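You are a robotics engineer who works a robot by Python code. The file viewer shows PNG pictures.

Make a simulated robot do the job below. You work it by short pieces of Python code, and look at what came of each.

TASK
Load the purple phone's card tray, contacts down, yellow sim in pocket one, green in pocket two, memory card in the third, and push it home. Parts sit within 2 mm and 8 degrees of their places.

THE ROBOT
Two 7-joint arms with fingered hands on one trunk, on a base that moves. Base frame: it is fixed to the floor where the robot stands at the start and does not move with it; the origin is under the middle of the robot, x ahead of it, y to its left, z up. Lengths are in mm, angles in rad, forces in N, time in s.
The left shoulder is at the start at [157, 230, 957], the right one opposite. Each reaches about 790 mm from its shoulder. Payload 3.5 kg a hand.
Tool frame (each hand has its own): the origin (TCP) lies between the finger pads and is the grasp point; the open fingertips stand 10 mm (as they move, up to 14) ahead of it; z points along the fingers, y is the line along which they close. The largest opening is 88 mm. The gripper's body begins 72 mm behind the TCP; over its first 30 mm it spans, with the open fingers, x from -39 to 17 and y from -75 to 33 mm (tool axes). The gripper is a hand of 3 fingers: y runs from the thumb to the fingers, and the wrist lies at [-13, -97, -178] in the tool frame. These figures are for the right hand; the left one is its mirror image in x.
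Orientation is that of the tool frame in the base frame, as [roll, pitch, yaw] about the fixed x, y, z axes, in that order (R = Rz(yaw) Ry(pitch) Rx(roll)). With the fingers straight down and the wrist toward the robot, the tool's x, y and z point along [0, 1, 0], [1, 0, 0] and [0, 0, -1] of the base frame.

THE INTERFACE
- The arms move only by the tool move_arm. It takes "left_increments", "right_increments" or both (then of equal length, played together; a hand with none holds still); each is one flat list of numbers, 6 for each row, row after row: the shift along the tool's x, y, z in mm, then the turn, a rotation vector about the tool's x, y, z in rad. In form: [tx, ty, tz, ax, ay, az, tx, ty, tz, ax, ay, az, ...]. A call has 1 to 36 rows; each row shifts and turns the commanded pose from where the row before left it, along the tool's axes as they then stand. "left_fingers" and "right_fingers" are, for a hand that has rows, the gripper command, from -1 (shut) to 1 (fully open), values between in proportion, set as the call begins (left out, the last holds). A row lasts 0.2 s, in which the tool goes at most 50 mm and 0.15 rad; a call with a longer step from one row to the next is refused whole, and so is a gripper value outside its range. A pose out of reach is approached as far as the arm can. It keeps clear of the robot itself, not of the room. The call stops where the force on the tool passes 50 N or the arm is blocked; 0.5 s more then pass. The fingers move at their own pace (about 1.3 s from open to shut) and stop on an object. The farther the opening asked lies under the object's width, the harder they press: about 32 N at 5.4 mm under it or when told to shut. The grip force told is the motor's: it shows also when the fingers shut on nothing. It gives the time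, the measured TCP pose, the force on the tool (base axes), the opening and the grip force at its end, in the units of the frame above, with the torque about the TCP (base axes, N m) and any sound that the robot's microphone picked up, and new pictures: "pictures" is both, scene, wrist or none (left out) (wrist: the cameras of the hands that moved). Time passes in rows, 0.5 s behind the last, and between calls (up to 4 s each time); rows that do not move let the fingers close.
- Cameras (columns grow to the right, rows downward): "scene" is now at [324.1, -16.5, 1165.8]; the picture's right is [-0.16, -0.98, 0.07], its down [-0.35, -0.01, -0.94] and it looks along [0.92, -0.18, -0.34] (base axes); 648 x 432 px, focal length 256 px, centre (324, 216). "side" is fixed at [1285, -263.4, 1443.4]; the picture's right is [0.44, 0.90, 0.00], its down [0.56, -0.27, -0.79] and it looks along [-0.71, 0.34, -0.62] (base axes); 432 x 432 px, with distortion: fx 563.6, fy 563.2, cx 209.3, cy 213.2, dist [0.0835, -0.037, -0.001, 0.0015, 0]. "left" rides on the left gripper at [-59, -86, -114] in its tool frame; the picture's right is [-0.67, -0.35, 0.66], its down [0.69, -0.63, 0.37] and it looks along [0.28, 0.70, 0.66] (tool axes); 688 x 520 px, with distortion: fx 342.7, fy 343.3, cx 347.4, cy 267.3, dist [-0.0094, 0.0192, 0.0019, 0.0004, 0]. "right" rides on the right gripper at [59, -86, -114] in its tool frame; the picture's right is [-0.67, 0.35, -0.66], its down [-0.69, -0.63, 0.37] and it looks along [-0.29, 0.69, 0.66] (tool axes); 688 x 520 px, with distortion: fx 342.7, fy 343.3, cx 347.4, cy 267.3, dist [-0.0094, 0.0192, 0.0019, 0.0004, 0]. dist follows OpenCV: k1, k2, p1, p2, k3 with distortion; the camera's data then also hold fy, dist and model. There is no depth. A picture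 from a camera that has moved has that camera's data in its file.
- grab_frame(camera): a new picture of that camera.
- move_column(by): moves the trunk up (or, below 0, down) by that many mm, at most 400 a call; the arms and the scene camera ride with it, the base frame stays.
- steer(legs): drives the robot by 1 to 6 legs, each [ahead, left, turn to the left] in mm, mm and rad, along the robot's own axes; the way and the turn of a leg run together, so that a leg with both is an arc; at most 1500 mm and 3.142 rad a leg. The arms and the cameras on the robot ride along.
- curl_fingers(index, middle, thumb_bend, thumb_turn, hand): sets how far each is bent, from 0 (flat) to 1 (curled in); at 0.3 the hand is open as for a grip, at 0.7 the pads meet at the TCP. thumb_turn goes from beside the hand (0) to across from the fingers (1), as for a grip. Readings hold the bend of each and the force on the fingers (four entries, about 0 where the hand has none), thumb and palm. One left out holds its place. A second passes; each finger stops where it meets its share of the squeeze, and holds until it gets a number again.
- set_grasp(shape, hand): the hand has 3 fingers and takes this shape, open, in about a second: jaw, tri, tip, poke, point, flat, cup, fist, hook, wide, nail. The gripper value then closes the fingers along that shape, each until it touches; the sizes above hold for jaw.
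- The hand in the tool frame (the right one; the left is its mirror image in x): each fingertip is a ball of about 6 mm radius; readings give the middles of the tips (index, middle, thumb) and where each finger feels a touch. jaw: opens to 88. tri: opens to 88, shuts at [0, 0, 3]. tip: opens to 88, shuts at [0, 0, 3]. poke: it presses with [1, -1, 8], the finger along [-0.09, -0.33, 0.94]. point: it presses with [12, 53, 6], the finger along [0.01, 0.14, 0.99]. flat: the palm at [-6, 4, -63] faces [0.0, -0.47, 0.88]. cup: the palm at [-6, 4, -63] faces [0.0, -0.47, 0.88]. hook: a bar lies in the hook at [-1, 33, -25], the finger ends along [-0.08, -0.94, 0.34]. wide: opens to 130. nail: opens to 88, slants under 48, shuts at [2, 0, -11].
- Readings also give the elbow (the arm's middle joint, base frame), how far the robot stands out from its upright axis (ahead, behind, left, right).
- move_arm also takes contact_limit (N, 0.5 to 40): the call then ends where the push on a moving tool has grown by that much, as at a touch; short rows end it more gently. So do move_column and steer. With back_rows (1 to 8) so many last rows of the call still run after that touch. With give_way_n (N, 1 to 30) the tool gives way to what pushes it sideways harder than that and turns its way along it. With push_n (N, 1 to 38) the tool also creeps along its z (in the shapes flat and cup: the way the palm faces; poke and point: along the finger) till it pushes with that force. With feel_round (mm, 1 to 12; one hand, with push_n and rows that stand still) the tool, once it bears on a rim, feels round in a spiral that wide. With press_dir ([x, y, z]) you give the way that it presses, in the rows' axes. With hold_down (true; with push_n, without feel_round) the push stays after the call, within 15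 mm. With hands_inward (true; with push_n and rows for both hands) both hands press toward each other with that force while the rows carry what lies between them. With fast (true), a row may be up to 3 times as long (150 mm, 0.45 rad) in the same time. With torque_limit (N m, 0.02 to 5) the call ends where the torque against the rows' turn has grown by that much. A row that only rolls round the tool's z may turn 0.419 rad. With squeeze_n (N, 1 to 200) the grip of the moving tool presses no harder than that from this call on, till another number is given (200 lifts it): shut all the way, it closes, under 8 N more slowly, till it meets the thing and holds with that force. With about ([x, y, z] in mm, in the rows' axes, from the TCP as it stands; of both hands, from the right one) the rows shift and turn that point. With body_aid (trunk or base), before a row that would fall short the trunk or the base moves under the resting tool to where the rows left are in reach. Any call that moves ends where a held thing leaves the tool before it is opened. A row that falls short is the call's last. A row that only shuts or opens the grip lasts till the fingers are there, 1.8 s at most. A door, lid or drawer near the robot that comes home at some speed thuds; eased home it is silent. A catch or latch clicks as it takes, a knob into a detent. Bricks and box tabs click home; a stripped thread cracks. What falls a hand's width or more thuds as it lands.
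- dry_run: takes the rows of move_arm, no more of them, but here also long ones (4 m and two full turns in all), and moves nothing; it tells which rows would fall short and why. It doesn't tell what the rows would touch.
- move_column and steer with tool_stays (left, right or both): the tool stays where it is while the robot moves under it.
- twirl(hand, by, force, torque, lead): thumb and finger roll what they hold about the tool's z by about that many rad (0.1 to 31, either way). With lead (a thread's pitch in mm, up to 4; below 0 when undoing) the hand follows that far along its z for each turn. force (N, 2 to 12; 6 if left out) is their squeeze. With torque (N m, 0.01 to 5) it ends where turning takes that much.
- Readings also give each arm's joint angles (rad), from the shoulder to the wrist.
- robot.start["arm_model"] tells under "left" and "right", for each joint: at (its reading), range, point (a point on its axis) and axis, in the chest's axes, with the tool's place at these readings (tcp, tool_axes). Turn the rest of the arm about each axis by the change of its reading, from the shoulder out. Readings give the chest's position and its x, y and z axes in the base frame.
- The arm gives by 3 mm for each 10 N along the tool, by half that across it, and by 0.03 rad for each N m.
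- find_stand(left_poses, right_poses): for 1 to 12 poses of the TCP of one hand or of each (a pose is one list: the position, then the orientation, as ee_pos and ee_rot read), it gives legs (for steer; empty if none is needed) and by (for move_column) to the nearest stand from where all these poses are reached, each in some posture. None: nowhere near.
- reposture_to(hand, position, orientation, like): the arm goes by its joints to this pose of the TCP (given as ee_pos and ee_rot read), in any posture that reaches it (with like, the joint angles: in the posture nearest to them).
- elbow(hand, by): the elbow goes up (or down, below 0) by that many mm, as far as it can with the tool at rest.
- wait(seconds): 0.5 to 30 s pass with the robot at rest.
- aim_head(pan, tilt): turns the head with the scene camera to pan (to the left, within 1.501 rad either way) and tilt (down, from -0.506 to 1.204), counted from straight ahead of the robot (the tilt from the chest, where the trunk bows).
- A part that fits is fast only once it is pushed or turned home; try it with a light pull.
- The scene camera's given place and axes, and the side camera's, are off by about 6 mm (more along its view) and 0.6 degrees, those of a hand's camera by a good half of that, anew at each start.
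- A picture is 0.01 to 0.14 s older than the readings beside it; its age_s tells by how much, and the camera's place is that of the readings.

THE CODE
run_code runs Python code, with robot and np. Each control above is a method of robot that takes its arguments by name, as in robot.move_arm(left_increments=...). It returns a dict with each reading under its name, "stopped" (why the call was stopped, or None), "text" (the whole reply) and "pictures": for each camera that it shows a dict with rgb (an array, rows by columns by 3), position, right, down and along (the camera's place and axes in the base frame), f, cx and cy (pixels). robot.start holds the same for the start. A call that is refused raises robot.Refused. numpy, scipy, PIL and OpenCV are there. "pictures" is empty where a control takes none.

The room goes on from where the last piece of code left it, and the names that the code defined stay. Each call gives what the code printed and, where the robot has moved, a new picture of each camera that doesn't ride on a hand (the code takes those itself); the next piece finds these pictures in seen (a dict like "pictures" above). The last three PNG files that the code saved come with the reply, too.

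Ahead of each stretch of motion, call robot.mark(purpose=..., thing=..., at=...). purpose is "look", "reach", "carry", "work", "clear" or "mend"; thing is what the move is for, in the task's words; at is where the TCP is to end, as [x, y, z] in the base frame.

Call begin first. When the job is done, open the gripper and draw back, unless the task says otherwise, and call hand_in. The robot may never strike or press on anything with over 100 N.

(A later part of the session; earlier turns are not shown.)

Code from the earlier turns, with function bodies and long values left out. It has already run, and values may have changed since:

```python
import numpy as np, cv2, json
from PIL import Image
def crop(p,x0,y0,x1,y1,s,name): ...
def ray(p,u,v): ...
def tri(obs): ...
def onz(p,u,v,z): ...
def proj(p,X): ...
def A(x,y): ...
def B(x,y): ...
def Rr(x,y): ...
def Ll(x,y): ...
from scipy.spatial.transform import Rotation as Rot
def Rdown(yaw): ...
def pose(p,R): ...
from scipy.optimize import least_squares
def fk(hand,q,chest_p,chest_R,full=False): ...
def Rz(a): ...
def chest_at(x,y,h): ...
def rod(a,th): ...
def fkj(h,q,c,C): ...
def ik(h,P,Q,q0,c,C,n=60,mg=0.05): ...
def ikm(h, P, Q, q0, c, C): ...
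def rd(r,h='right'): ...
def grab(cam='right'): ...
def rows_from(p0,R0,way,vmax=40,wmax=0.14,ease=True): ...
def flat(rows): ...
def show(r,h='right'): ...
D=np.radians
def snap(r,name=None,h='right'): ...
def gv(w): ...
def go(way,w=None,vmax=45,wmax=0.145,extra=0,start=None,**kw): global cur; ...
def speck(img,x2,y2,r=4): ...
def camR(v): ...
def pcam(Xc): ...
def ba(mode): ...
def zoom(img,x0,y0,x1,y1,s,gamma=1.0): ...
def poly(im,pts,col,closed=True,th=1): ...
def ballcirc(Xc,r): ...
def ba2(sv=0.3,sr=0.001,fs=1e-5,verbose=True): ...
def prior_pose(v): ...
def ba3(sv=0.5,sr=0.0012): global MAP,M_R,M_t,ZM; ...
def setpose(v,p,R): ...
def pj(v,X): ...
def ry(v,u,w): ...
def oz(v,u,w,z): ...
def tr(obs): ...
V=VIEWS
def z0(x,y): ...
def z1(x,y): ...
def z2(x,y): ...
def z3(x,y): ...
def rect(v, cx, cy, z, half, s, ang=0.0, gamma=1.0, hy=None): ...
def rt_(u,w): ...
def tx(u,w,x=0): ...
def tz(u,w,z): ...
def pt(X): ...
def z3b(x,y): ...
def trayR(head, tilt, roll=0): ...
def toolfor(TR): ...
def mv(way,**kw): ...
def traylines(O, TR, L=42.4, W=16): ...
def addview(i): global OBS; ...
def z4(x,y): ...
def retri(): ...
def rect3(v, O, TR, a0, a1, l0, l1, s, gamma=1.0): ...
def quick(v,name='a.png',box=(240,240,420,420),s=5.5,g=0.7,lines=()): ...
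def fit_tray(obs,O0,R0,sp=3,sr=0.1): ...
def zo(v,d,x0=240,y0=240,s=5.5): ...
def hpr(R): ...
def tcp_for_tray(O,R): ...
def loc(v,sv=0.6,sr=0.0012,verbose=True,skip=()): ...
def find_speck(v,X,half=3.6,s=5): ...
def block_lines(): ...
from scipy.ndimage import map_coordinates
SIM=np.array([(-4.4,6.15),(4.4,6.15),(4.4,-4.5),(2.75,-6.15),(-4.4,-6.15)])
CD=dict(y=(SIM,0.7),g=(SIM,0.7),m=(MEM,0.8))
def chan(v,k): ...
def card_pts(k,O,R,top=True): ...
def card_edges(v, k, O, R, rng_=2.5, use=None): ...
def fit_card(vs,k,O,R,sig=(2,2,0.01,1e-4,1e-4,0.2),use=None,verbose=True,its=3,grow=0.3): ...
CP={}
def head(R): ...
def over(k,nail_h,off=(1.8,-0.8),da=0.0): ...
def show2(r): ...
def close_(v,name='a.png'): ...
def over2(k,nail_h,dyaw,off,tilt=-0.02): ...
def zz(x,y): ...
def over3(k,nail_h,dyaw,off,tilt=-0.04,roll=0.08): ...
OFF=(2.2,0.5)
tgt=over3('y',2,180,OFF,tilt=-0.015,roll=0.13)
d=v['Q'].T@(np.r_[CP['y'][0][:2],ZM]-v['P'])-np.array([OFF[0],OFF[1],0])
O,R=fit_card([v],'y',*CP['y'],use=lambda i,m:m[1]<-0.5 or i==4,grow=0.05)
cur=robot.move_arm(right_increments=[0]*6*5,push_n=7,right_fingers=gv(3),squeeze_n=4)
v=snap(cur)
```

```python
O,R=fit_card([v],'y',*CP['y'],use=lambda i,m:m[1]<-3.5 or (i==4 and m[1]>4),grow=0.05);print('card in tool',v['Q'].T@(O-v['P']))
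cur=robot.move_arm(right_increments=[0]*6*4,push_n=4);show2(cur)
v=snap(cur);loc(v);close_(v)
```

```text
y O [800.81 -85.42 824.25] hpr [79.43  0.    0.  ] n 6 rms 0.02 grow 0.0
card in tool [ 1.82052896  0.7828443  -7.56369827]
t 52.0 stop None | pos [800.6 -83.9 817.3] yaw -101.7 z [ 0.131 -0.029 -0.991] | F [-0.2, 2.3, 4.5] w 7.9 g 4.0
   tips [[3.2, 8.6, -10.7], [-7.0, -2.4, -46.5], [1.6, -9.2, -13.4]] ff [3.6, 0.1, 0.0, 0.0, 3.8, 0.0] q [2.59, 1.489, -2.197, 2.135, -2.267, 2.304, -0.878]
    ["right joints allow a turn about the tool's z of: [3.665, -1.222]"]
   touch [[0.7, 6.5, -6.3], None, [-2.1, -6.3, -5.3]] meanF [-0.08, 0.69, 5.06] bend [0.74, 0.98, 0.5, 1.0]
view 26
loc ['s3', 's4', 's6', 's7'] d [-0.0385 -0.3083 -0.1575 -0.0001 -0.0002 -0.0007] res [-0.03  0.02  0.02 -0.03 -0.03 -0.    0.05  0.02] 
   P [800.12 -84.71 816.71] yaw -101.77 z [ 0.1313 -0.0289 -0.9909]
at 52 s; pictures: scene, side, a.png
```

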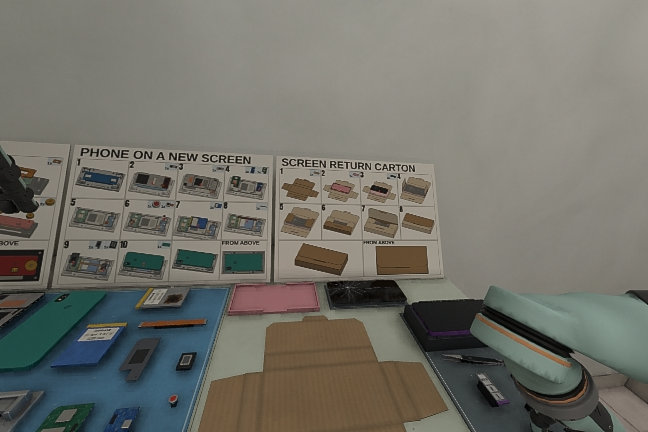

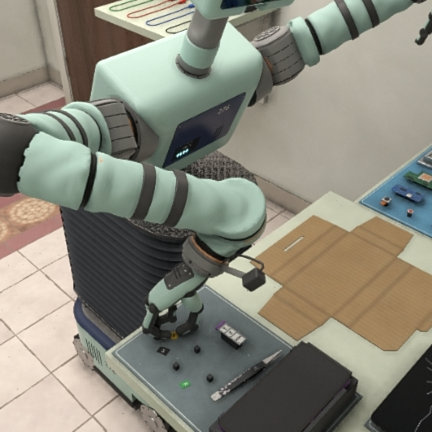

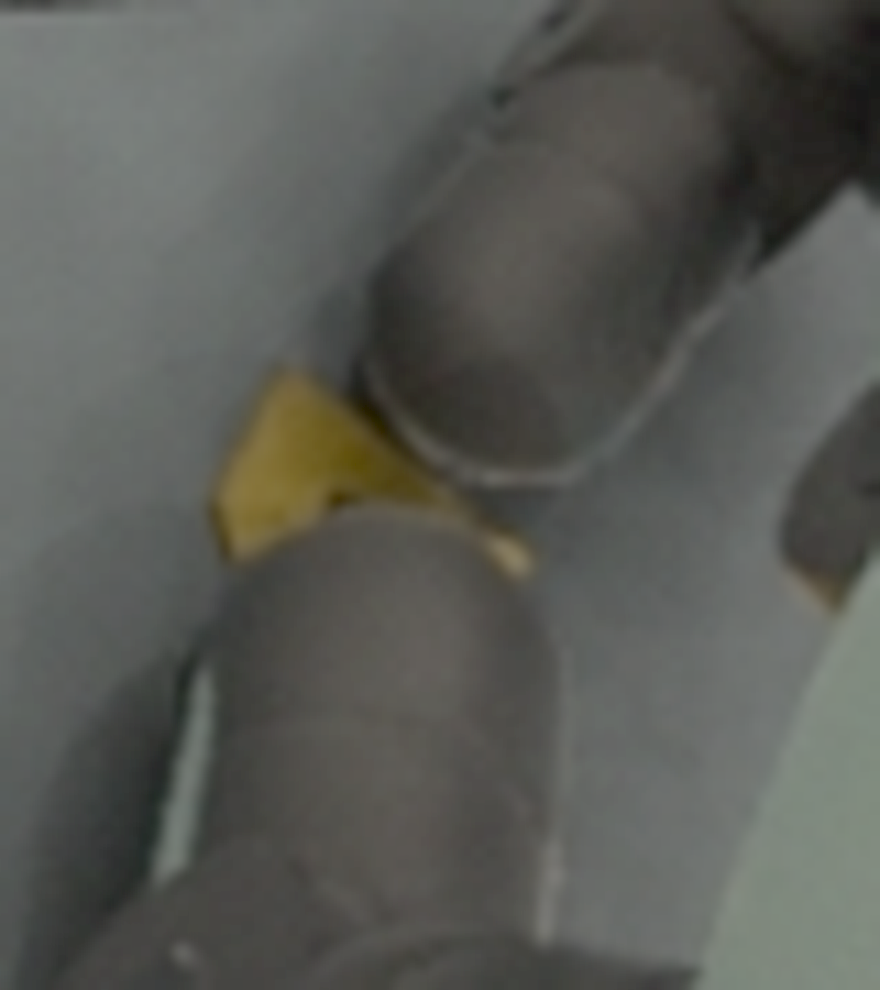

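```python
cur=robot.move_arm(right_increments=[0]*6*5,push_n=1.5,squeeze_n=2.5);show2(cur)
v=snap(cur);loc(v);close_(v)
O,R=fit_card([v],'y',*CP['y'],use=lambda i,m:m[1]<-3.5 or (i==4 and m[1]>4),grow=0.05);print('card in tool',v['Q'].T@(O-v['P']))
```

```text
t 53.3 stop None | pos [800.6 -83.8 817.5] yaw -101.7 z [ 0.131 -0.029 -0.991] | F [-0.2, -1.1, 2.6] w 7.5 g 3.2
   tips [[3.2, 8.6, -10.7], [-6.5, -2.9, -45.3], [1.6, -9.2, -13.4]] ff [2.8, 0.0, 0.0, 0.1, 2.2, 0.0] q [2.592, 1.489, -2.197, 2.135, -2.265, 2.306, -0.88]
    ["right joints allow a turn about the tool's z of: [3.665, -1.222]"]
   touch [[0.2, 7.1, -5.9], None, [-2.3, -4.6, -5.8]] meanF [0.21, -0.17, 2.8] bend [0.74, 0.97, 0.5, 1.0]
view 27
loc ['s3', 's4', 's6', 's7'] d [-0.0863 -0.2879 -0.1768  0.0001  0.0002 -0.0004] res [ 0.02 -0.   -0.02 -0.05 -0.04  0.03  0.06  0.03] 
   P [800.04 -84.58 816.9 ] yaw -101.73 z [ 0.1302 -0.0283 -0.9911]
y O [800.67 -85.39 824.25] hpr [77.9 -0.  -0. ] n 7 rms 0.02 grow -0.0
card in tool [ 1.75261178  0.67694987 -7.17505023]
at 53 s; pictures: scene, side, a.png
```

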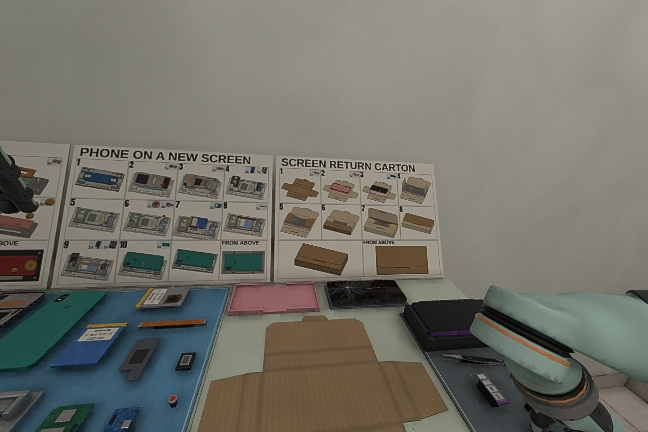

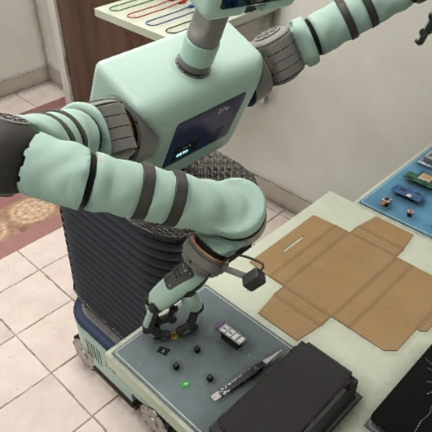

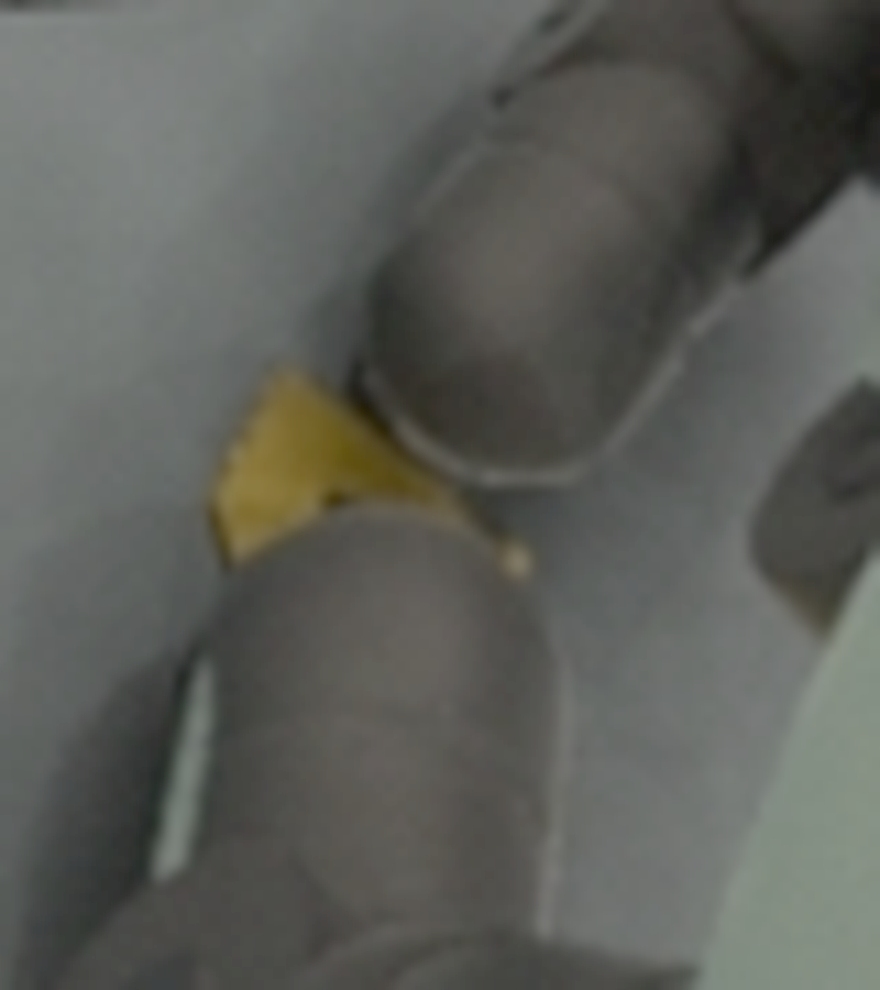

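```python
up=lambda v,d:[float(x) for x in v['Q'].T@np.array([0,0,d])]+[0,0,0]
cur=robot.move_arm(right_increments=up(v,0.5)*4+up(v,1)*2+[0]*6);show2(cur)
v=snap(cur);loc(v);close_(v)
```

```text
t 54.8 stop None | pos [800.4 -83.5 821.1] yaw -101.7 z [ 0.131 -0.029 -0.991] | F [0.4, 0.4, -0.3] w 7.0 g 1.8
   tips [[3.2, 8.6, -10.7], [-7.1, -3.1, -43.8], [2.1, -9.2, -11.7]] ff [0.8, 0.0, 0.0, 0.0, 0.7, 0.1] q [2.608, 1.492, -2.203, 2.133, -2.267, 2.316, -0.894]
    ["right joints allow a turn about the tool's z of: [3.665, -1.222]"]
   touch [[-1.1, 4.8, -6.1], None, [-0.4, -4.2, -5.5]] meanF None bend [0.74, 0.96, 0.5, 1.0]
view 28
loc ['s3', 's4', 's6', 's7'] d [ 0.2539 -0.7281 -0.1201  0.0004 -0.     -0.0006] res [ 0.    0.02 -0.01 -0.05  0.01 -0.03 -0.02  0.06] 
   P [800.3  -84.94 820.91] yaw -101.72 z [ 0.1305 -0.028  -0.9911]
at 55 s; pictures: scene, side, a.png
```

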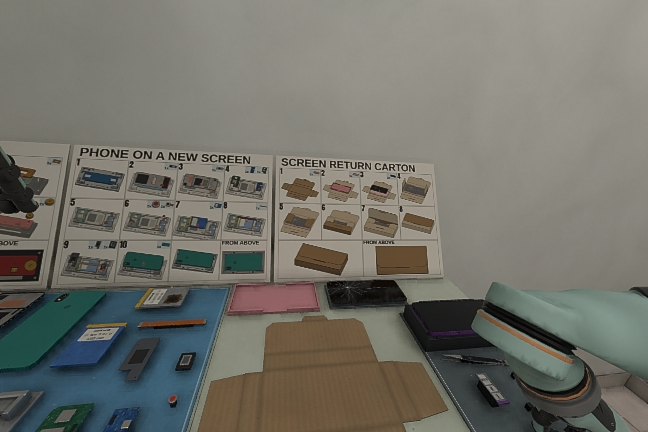

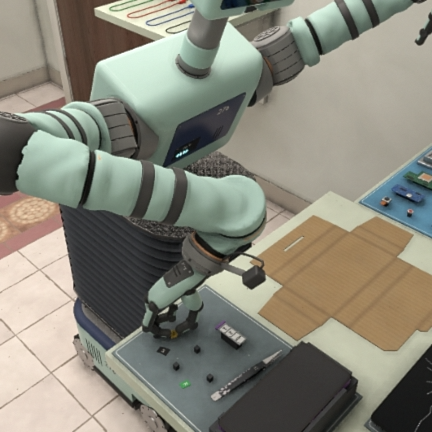

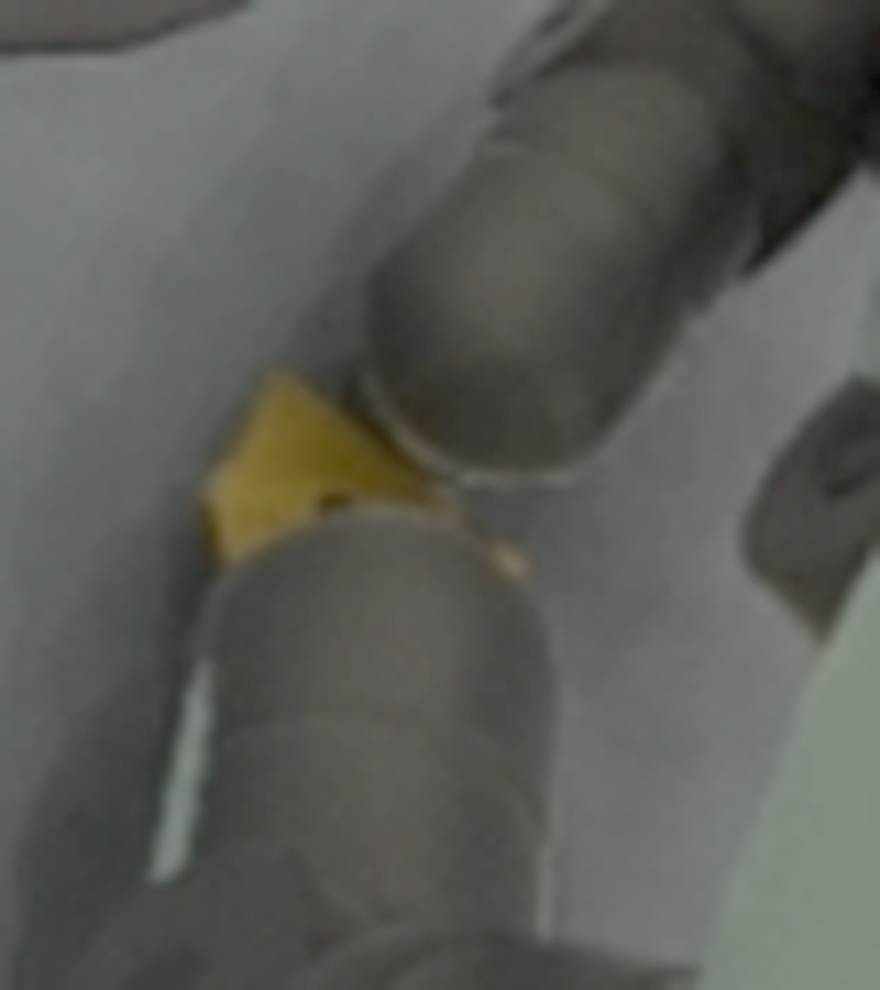

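```python
v=V[-1];useH=lambda i,m:m[1]<-3.0 or (i==4 and m[1]>4.5)
Oc,Rc=fit_card([v],'y',v['P']+v['Q']@np.array([1.8,0.7,-6.7]),v['Q']@V[27]['Q'].T@Rz(D(78.5)),sig=(1,1,0.01,1e-4,1e-4,0.03),use=useH,grow=0.05)
CH=(v['Q'].T@(Oc-v['P']),v['Q'].T@Rc);print(CH[0])
PK=dict(y=6.8,g=17.2,m=30.8)
def pocket_poly(k,c=0.4):
    if k=='m': p=np.array([(-7.5-c,5.5+c),(7.5+c,5.5+c),(7.5+c,-4.0-c*.8),(2,-5.5-c),(-7.5-c,-5.5-c)])
    else: p=np.array([(-4.4-c,6.15+c),(4.4+c,6.15+c),(4.4+c,-4.5-c*.4),(2.75+c*.4,-6.15-c),(-4.4-c,-6.15-c)])
    return p+[PK[k],0]
def tray_view(v,O,R,s=22,g=0.8,dz=0,a0=-6,a1=44,draw=True,hw=12):
    im,T=rect3(v,O+R[:,2]*dz,R,a0,a1,-hw,hw,s,g)
    if draw:
        for k in 'ygm': poly(im,T(pocket_poly(k)),(255,0,0))
        poly(im,T([(0,8.05),(40.1,8.05),(40.1,-8.05),(0,-8.05)]),(0,80,255))
    return im
o9=zo(V[9],dict(p1NL=(331,153),p1FL=(425,240),p2NL=(433,249),memFL=(672,477),p1cut=(346,346),p2cut=(450,443),capOL=(297,76),capIL=(327,101),capOR=(179,240),capIR=(213,266)))
TO,TR=fit_tray(o9,np.array([828.3,-25.2,841.85]),Rz(D(20)),np.array([1,1,0.01]),np.array([1e-4,1e-4,0.05]));print(TO,hpr(TR))
Image.fromarray(np.vstack([tray_view(V[9],TO,TR),tray_view(V[9],TO,TR,dz=-0.8)])).save('a.png')
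```

```text
y O [800.9  -85.77 827.79] hpr [78.52  0.01 -0.01] n 3 rms 0.03 grow -0.0
[ 1.66250227  0.70061053 -6.71849167]
res [[-0.3, -0.9], [-0.0, -0.4], [-0.0, -0.7], [0.1, 0.3], [-1.6, 0.2], [-0.7, 0.3], [0.1, -0.2], [0.2, 0.5], [0.9, 0.0], [1.1, 0.9]]
[828.20721136 -24.9196348  841.8501643 ] [19.8  0.  -0. ]
at 55 s; pictures: a.png
```

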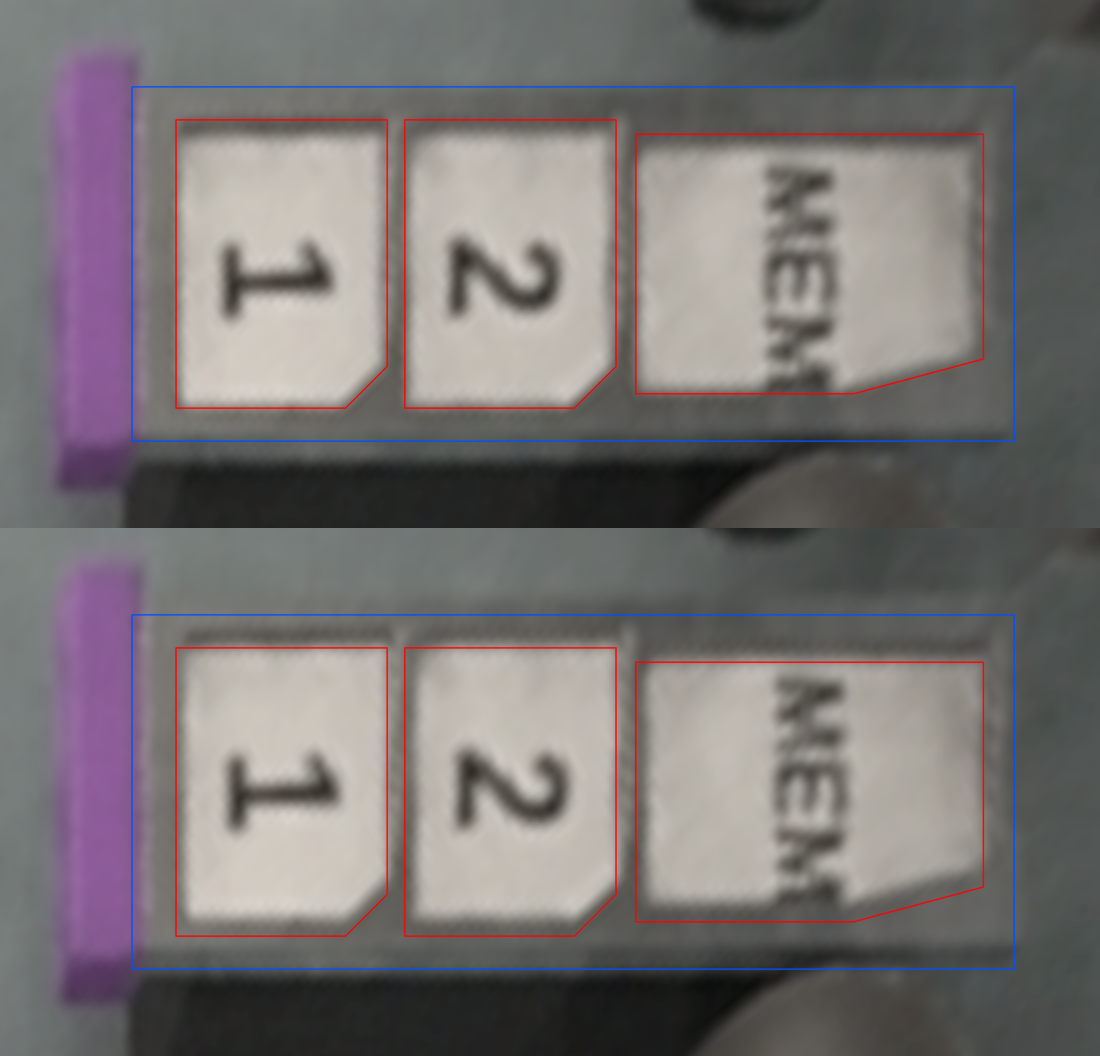

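```python
def tcp_for_card(O,R):
    Q=R@CH[1].T;return O-Q@CH[0],Q
def card_at(k,h,pitch=0.0,da=0,dl=0,dyaw=0):
    R=TR@Rz(dyaw)@Rot.from_rotvec([0,pitch,0]).as_matrix()   # pitch>0: far edge lower
    return tcp_for_card(TO+TR@np.array([PK[k]+da,dl,CD[k][1]+h]),R)
v=V[-1];tgt=card_at('y',6,D(3))
way=[(v['P']+[0,0,6],v['Q'],6),(v['P']+[2,6,24],Rz(D(-8))@v['Q'],12),(tgt[0]+[-3,-8,5],Rz(D(8))@tgt[1],12),tgt+(5,)]
print(robot.dry_run(right_increments=flat(rows_from(v['P'],v['Q'],way,45,0.12)))['text'])
robot.mark(purpose="carry",thing="yellow sim",at=[float(x) for x in card_at('y',1,D(3))[0]])
v=mv(way,wmax=0.12,extra=3);show2(cur)
def tl():
    return [TO+np.column_stack([pocket_poly(k),np.zeros(5)])@TR.T for k in 'ygm']
def close2(v,name='a.png',lines=(),box=(295,275,385,365),s=11):
    im,T=zoom(v['rgb'],*box,s,0.6)
    for l in lines: poly(im,T(pj(v,l)),(255,0,0))
    Image.fromarray(im).save(name)
close2(v,'a.png');close2(v,'b.png',tl()+[card_pts('y',v['P']+v['Q']@CH[0],v['Q']@CH[1])])
```

```text
every row is in reach
right fingertips at the last pose, as now bent (base frame): [[827.0, -26.0, 853.0], [835.0, -8.0, 884.0], [844.0, -19.0, 853.0]]
t 57.9 stop None | pos [835.3 -20.9 841.3] yaw -160.3 z [-0.01  -0.144 -0.99 ] | F [0.0, 0.3, 0.9] w 7.0 g 1.9
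   tips [[3.2, 8.6, -10.7], [-7.1, -3.1, -43.8], [2.1, -9.2, -11.7]] ff [0.8, 0.1, 0.0, 0.1, 0.8, 0.0] q [2.353, 1.215, -1.998, 1.47, -1.883, 2.597, -0.436]
    ["right joints allow a turn about the tool's z of: [2.443, -3.491]"]
view 29
loc ['s1', 's3', 's4', 's5', 's6', 's7'] d [-0.6111 -0.7701  0.1196 -0.0001  0.0002 -0.0013] res [-0.07 -0.07  0.06  0.08  0.08  0.04  0.04 -0.02 -0.03 -0.03 -0.04  0.02] 
   P [833.6  -21.25 841.43] yaw -160.33 z [-0.01   -0.1434 -0.9896]
   err [-1.07  0.55 -0.22] rot deg [0.01 0.29 0.1 ]
t 57.9 stop None | pos [835.3 -20.9 841.3] yaw -160.3 z [-0.01  -0.144 -0.99 ] | F [0.0, 0.3, 0.9] w 7.0 g 1.9
   tips [[3.2, 8.6, -10.7], [-7.1, -3.1, -43.8], [2.1, -9.2, -11.7]] ff [0.8, 0.1, 0.0, 0.1, 0.8, 0.0] q [2.353, 1.215, -1.998, 1.47, -1.883, 2.597, -0.436]
    ["right joints allow a turn about the tool's z of: [2.443, -3.491]"]
   touch [[-0.8, 4.4, -5.9], None, [-0.9, -4.0, -5.7]] meanF [-0.19, 0.54, 0.04] bend [0.74, 0.96, 0.5, 1.0]
at 58 s; pictures: scene, side, a.png, b.png
```

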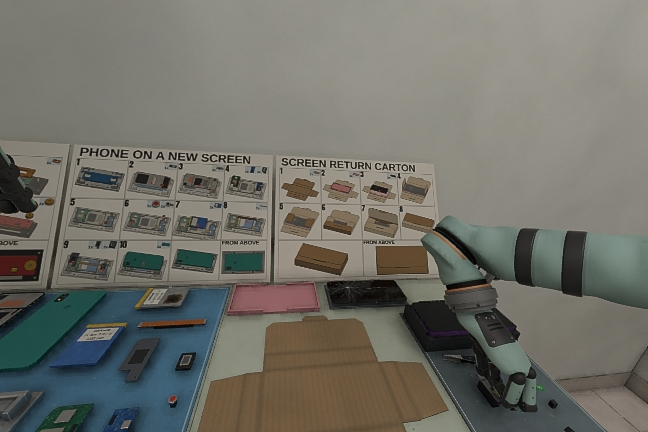

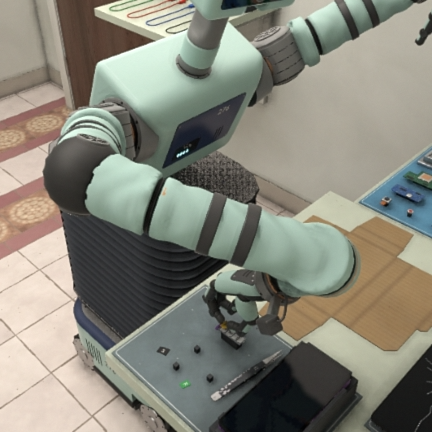

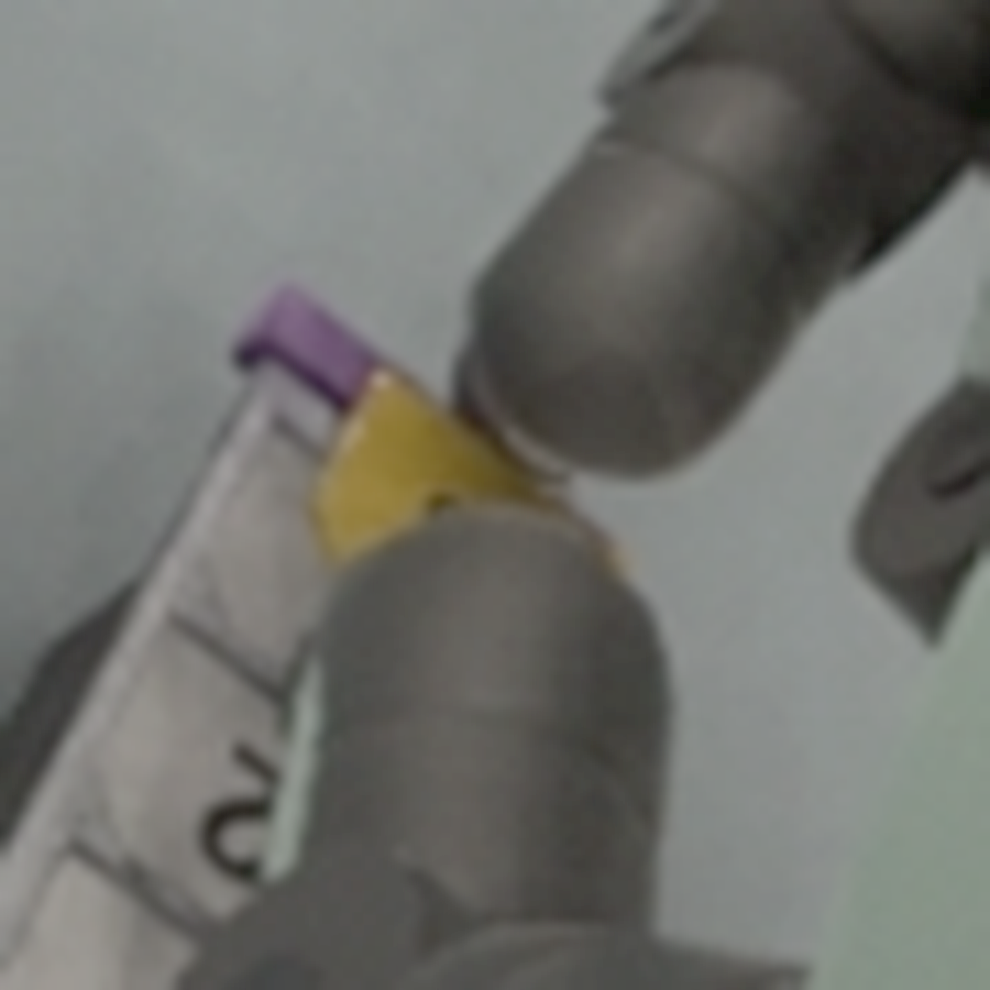

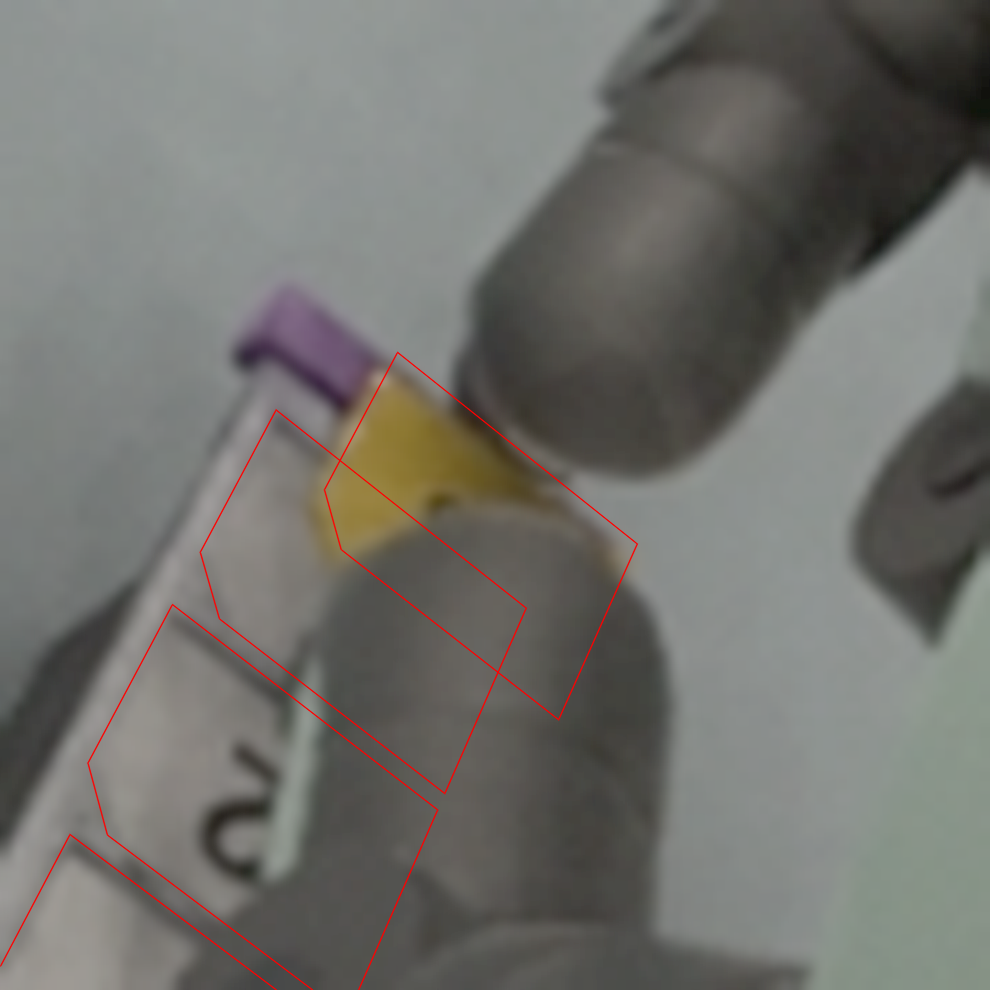

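```python
def chan(v,k):
    im=v['rgb'].astype(float)
    if k=='y': return (im[...,0]+im[...,1])/2-im[...,2]
    if k=='g': return im[...,1]-(im[...,0]+im[...,2])/2
    return -im.mean(2)
def fit_pts(v,k,pts,O0,R0,sig):
    pg,th=CD[k];sig=np.array(sig)
    def f(x):
        O=O0+R0@x[:3];R=R0@Rot.from_rotvec(x[3:]).as_matrix()
        return np.r_[np.concatenate([(pj(v,O+R@np.r_[pg[i],0])[0]-uv)/0.3 for i,uv in pts.items()]),x/sig]
    s=least_squares(f,np.zeros(6),x_scale=sig);print('res',(s.fun[:-6]*0.3).round(2))
    return O0+R0@s.x[:3],R0@Rot.from_rotvec(s.x[3:]).as_matrix()
ims=[]
for i in (24,27,28,29):
    v=V[i];ch=chan(v,'y');c=np.clip(ch/ch[300:335,315:355].max()*255,0,255).astype(np.uint8)
    im,T=zoom(np.dstack([c,c,c]),318,300,360,335,14);im2,_=zoom(v['rgb'],318,300,360,335,14,0.55);ims.append((im,im2))
Image.fromarray(np.vstack([np.hstack([ims[1][0],ims[1][1]]),np.hstack([ims[3][0],ims[3][1]])])).save('a.png')
import inspect
def card_edges(v,k,O,R,rng_=2.5,use=None,thr=7):
    pg,th=CD[k];ch=chan(v,k);out=[]
    for i in range(5):
        a,b=pg[i],pg[(i+1)%5];L=np.linalg.norm(b-a);t=(b-a)/L;nrm=np.array([-t[1],t[0]])
        if nrm@(a+b)<0:nrm=-nrm
        vis=(R@np.r_[nrm,0])@(v['c']-O)>0
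        for s in np.arange(0.7,L-0.6,0.35):
            m=np.r_[a+t*s,-th*(0.5 if k!='m' else 1.0) if vis else 0]
            if use is not None and not use(i,m): continue
            p=pj(v,O+R@m)[0];q=pj(v,O+R@(m+np.r_[t,0]*.3))[0];o=pj(v,O+R@(m+np.r_[nrm,0]*.3))[0]
            d=(q-p)/np.linalg.norm(q-p);n=np.array([-d[1],d[0]]);n*=np.sign(n@(o-p))
            if not(6<p[0]<681 and 6<p[1]<513): continue
            ss=np.arange(-rng_-1,rng_+1.01,0.125);pr=map_coordinates(ch,[p[1]+ss*n[1],p[0]+ss*n[0]],order=1)
            g=-(pr[8:]-pr[:-8]);sm=ss[4:-4];j=np.argmax(g)
            if j<3 or j>len(g)-4 or g[j]<thr: continue
            w=np.clip(g-0.5*g[j],0,None)*(np.abs(sm-sm[j])<1.6);e=(w*sm).sum()/w.sum()
            out.append((m,n,p+e*n,i))
    return out
useH=lambda i,m:m[1]<-3.0 or (i==4 and m[1]>4.5) if i!=4 else (m[1]<-3.0)
print([(i,SIM[i],SIM[(i+1)%5]) for i in range(5)])
```

```text
[(0, array([-4.4 ,  6.15]), array([4.4 , 6.15])), (1, array([4.4 , 6.15]), array([ 4.4, -4.5])), (2, array([ 4.4, -4.5]), array([ 2.75, -6.15])), (3, array([ 2.75, -6.15]), array([-4.4 , -6.15])), (4, array([-4.4 , -6.15]), array([-4.4 ,  6.15]))]
at 58 s; pictures: a.png
```

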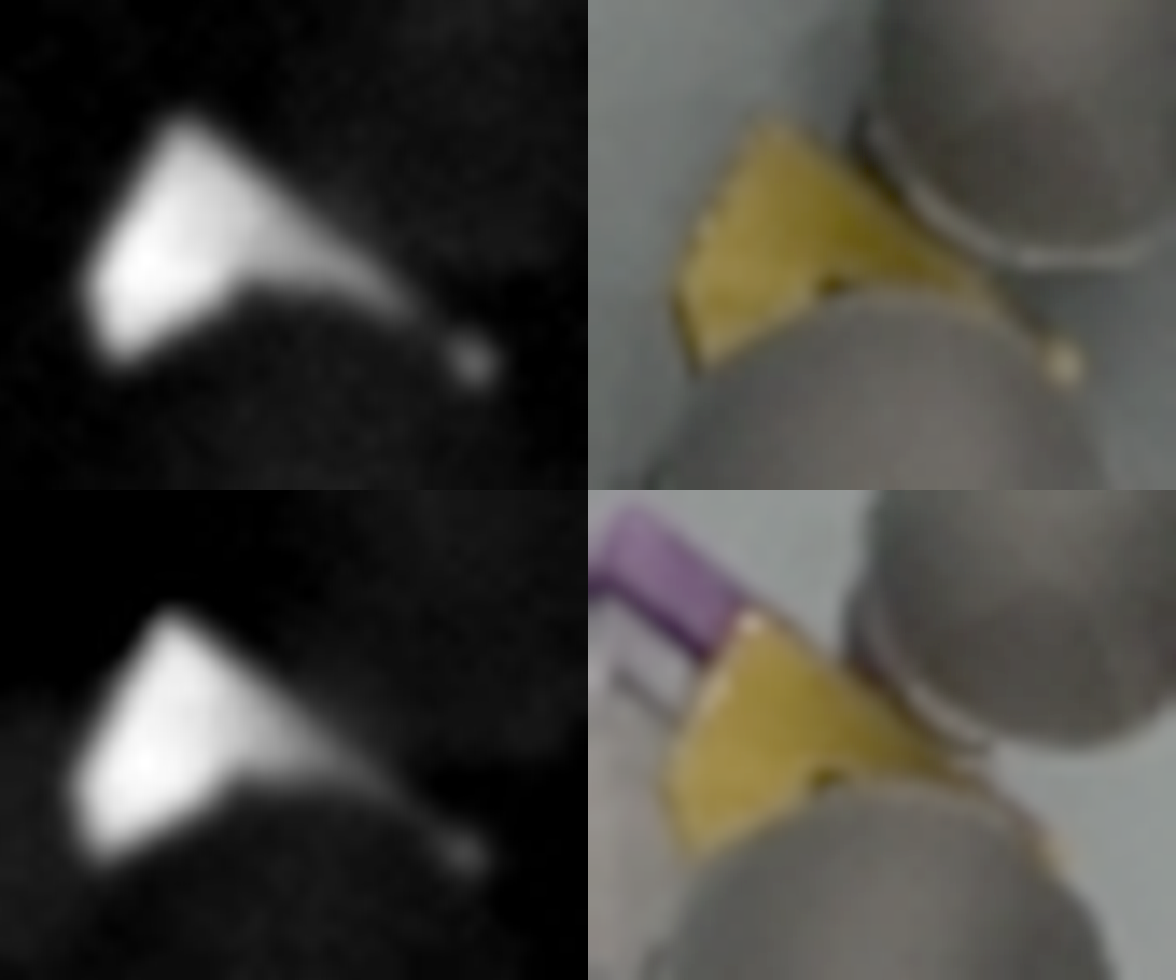

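```python
useH=lambda i,m:(i in(2,3)) or (i==4 and m[1]<-1.5)
def z14(x,y): return np.array([318+(x+.5)/14-.5,300+(y+.5)/14-.5])
for i in (25,26,27):
    v=V[i];O,R=fit_card([v],'y',np.array([800.6,-86.0,ZM+0.72]),Rz(D(78.5)),sig=(1,1,0.01,1e-4,1e-4,0.05),use=useH,grow=0.05);print('  in tool',(v['Q'].T@(O-v['P'])).round(2))
O,R=fit_pts(V[27],'y',{4:z14(183,112),3:z14(88,275),0:z14(502,358)},O,R,(1,1,.01,1e-4,1e-4,.05));print(O,hpr(R),V[27]['Q'].T@(O-V[27]['P']))
Ot27=V[27]['Q'].T@(O-V[27]['P']);Rt27=V[27]['Q'].T@R
v=V[29]
O,R=fit_pts(v,'y',{4:z14(170,602-490),3:z14(77,768-490),0:z14(490,855-490)},v['P']+v['Q']@Ot27,v['Q']@Rt27,(.3,.3,.4,.05,.03,.03));print(O,hpr(R),v['Q'].T@(O-v['P']))
O,R=fit_card([v],'y',O,R,sig=(.3,.3,.1,.02,.02,.02),use=useH,grow=0.05);print(v['Q'].T@(O-v['P']))
CH=(v['Q'].T@(O-v['P']),v['Q'].T@R)
print('card rel pocket',TR.T@(O-TO)-[6.8,0,0.7])
close2(v,'b.png',tl()+[card_pts('y',O,R)],box=(305,290,365,345),s=17)
```

```text
y O [800.92 -84.62 824.25] hpr [78.9  0.  -0. ] n 32 rms 0.19 grow -0.03
  in tool [ 1.76 -0.03 -7.57]
y O [800.86 -84.68 824.25] hpr [80.02  0.   -0.  ] n 32 rms 0.19 grow -0.03
  in tool [ 1.73 -0.17 -7.37]
y O [800.81 -84.59 824.25] hpr [79.25  0.   -0.  ] n 32 rms 0.19 grow -0.03
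  in tool [ 1.73 -0.14 -7.18]
res [ 0.39 -0.34  0.26  0.38 -0.7  -0.02]
[800.72231838 -84.77591724 824.2458463 ] [77.41  0.    0.  ] [ 1.67578179  0.06293002 -7.18612369]
res [ 0.38  0.05 -0.03  0.18 -0.24 -0.24]
[834.3745732  -21.95171082 848.55575679] [17.53 -2.21  2.81] [ 1.8598079  -0.07852951 -6.96282555]
y O [834.45 -21.88 848.54] hpr [20.42 -0.57  2.78] n 32 rms 0.07 grow -0.01
[ 1.81737606 -0.17504757 -6.96320106]
card rel pocket [0.1043213  0.74474522 5.99474373]
at 58 s; pictures: b.png
```

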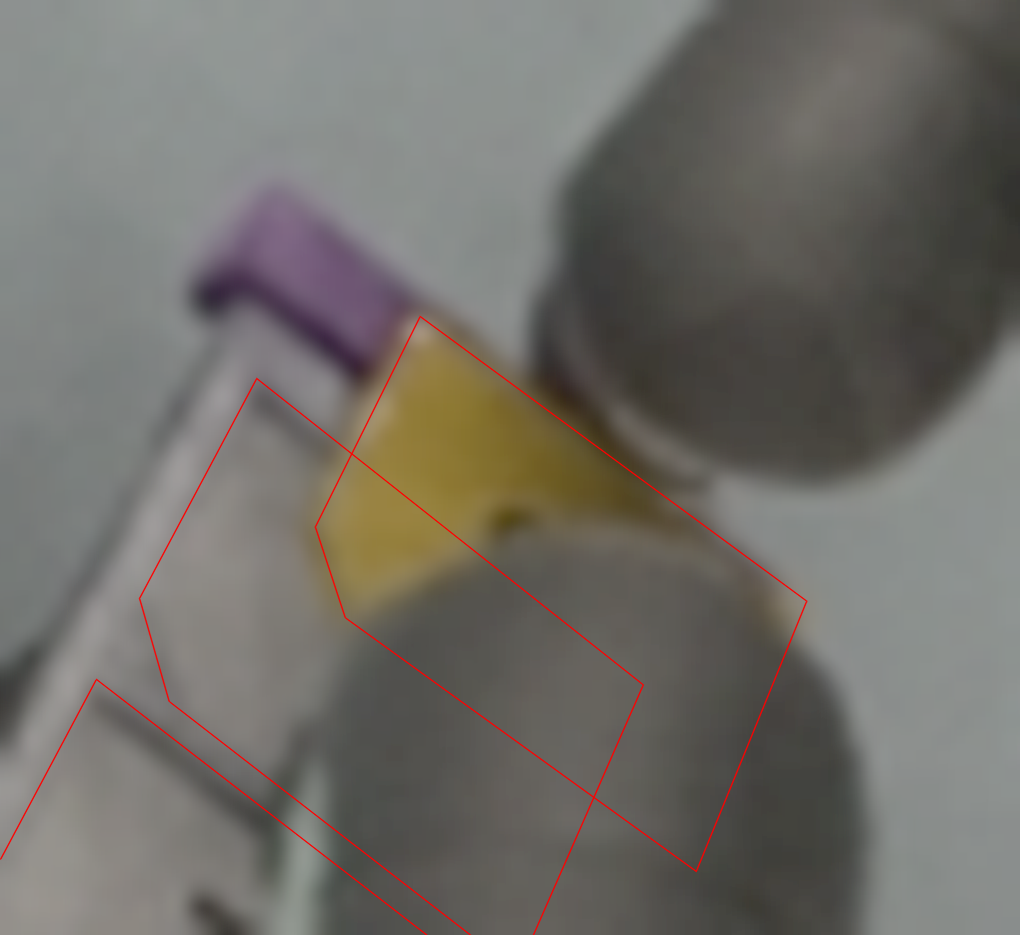

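```python
v=V[29];O=np.array([834.41,-21.92,848.55]);R=trayR(D(18.6),D(-2.3),D(1.5))
CH=(v['Q'].T@(O-v['P']),v['Q'].T@R)
def rel(v,k):
    O=v['P']+v['Q']@CH[0];R=v['Q']@CH[1]
    e=TR.T@(O-TO)-[PK[k],0,CD[k][1]];print('card vs pocket (along,left,height)',e.round(2),'hpr',hpr(TR.T@R));return e
def tgt_card(k,h,pitch,roll=0,da=0,dl=0):
    R=TR@trayR(0,pitch,roll);return tcp_for_card(TO+TR@np.array([PK[k]+da,dl,CD[k][1]+h]),R)
rel(v,'y')
v=mv([tgt_card('y',2.3,D(-3.5),D(1))],vmax=2,extra=3);rel(v,'y')
close2(v,'b.png',tl()+[card_pts('y',v['P']+v['Q']@CH[0],v['Q']@CH[1])],box=(305,290,365,345),s=17)
```

```text
card vs pocket (along,left,height) [0.05 0.72 6.  ] hpr [-1.2 -2.3  1.5]
t 59.6 stop None | pos [833.7 -22.4 838.3] yaw -159.2 z [-0.014 -0.156 -0.988] | F [-0.5, 0.2, -0.5] w 7.0 g 2.9
   tips [[3.2, 8.6, -10.7], [-7.1, -3.1, -43.8], [2.1, -9.2, -11.7]] ff [0.8, 0.0, 0.0, 0.0, 0.9, 0.0] q [2.353, 1.204, -2.012, 1.47, -1.892, 2.601, -0.456]
    ["right joints allow a turn about the tool's z of: [2.618, -3.491]"]
view 30
loc ['s1', 's4', 's5', 's6', 's7'] d [-0.335   0.4945 -0.2568  0.0001  0.0004 -0.0012] res [-0.09 -0.04  0.13  0.03  0.09  0.01 -0.05 -0.02 -0.02  0.04] 
   P [833.46 -22.2  838.2 ] yaw -159.27 z [-0.0149 -0.1546 -0.9879]
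   err [-0.2  -0.13  0.47] rot deg [ 0.24 -0.52 -0.14]
card vs pocket (along,left,height) [-0.31 -0.07  2.77] hpr [-0.13 -2.93  1.05]
at 60 s; pictures: scene, side, b.png
```

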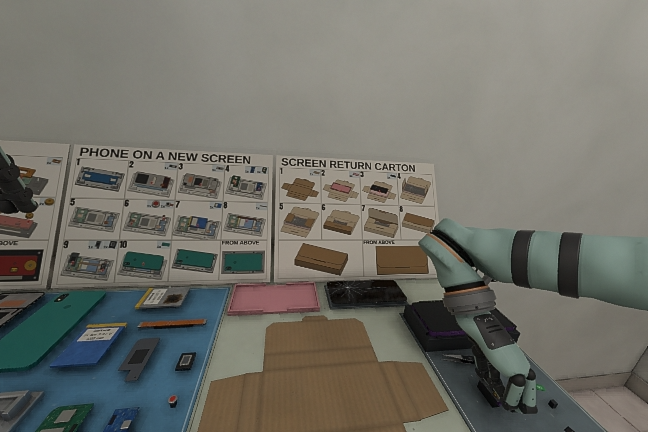

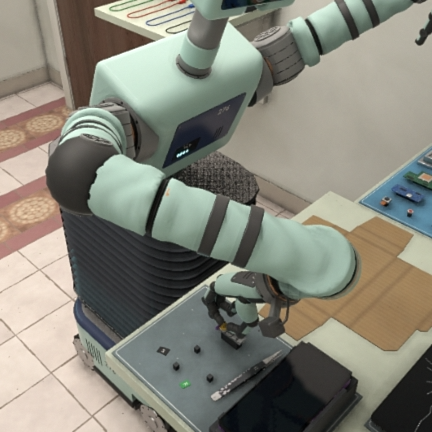

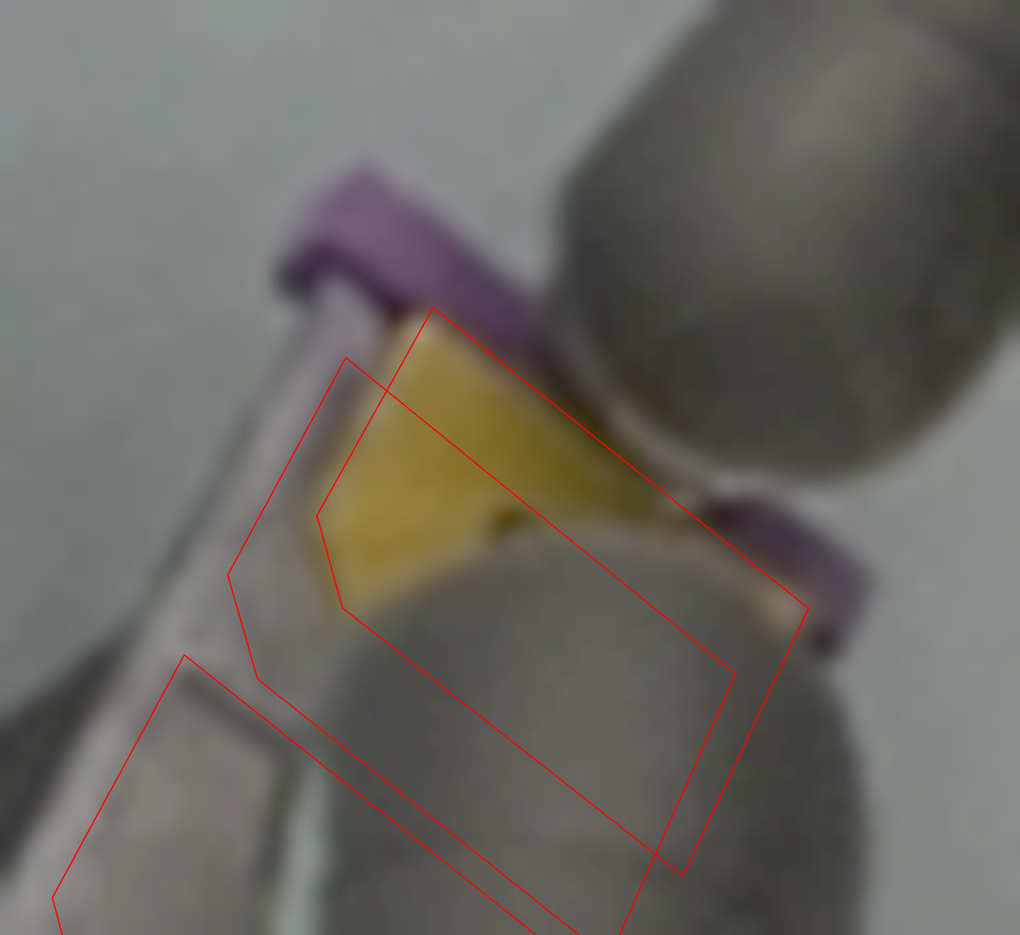

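```python
CH=(CH[0]+np.array([0.05,-0.12,0.1]),CH[1]);rel(V[-1],'y')
v=mv([tgt_card('y',1.1,D(-3.5),D(1))],vmax=1,extra=3);rel(v,'y')
close2(v,'b.png',tl()+[card_pts('y',v['P']+v['Q']@CH[0],v['Q']@CH[1])],box=(305,290,365,345),s=17)
close2(v,'a.png',box=(305,290,365,345),s=17)
```

```text
card vs pocket (along,left,height) [-0.19 -0.13  2.67] hpr [-0.13 -2.93  1.05]
t 60.6 stop None | pos [833.9 -23.  836.8] yaw -159.0 z [-0.027 -0.162 -0.986] | F [0.1, -0.6, -0.5] w 7.0 g 2.7
   tips [[3.2, 8.6, -10.7], [-7.1, -3.1, -43.8], [2.1, -9.2, -11.7]] ff [0.8, 0.0, 0.0, 0.0, 0.8, 0.1] q [2.354, 1.194, -2.028, 1.461, -1.895, 2.609, -0.475]
    ["right joints allow a turn about the tool's z of: [2.618, -3.491]"]
view 31
loc ['s1', 's4', 's5', 's6', 's7'] d [-0.0699 -0.1192 -0.0216 -0.      0.0003 -0.0004] res [-0.07 -0.06  0.05  0.03  0.15  0.05 -0.02  0.01 -0.08 -0.02] 
   P [833.69 -22.97 836.58] yaw -159.02 z [-0.0258 -0.1618 -0.9865]
   err [ 0.15 -0.92 -0.06] rot deg [-0.18  0.15  0.13]
card vs pocket (along,left,height) [-0.14 -0.9   1.04] hpr [ 0.12 -3.7   0.88]
at 61 s; pictures: scene, side, b.png, a.png
```

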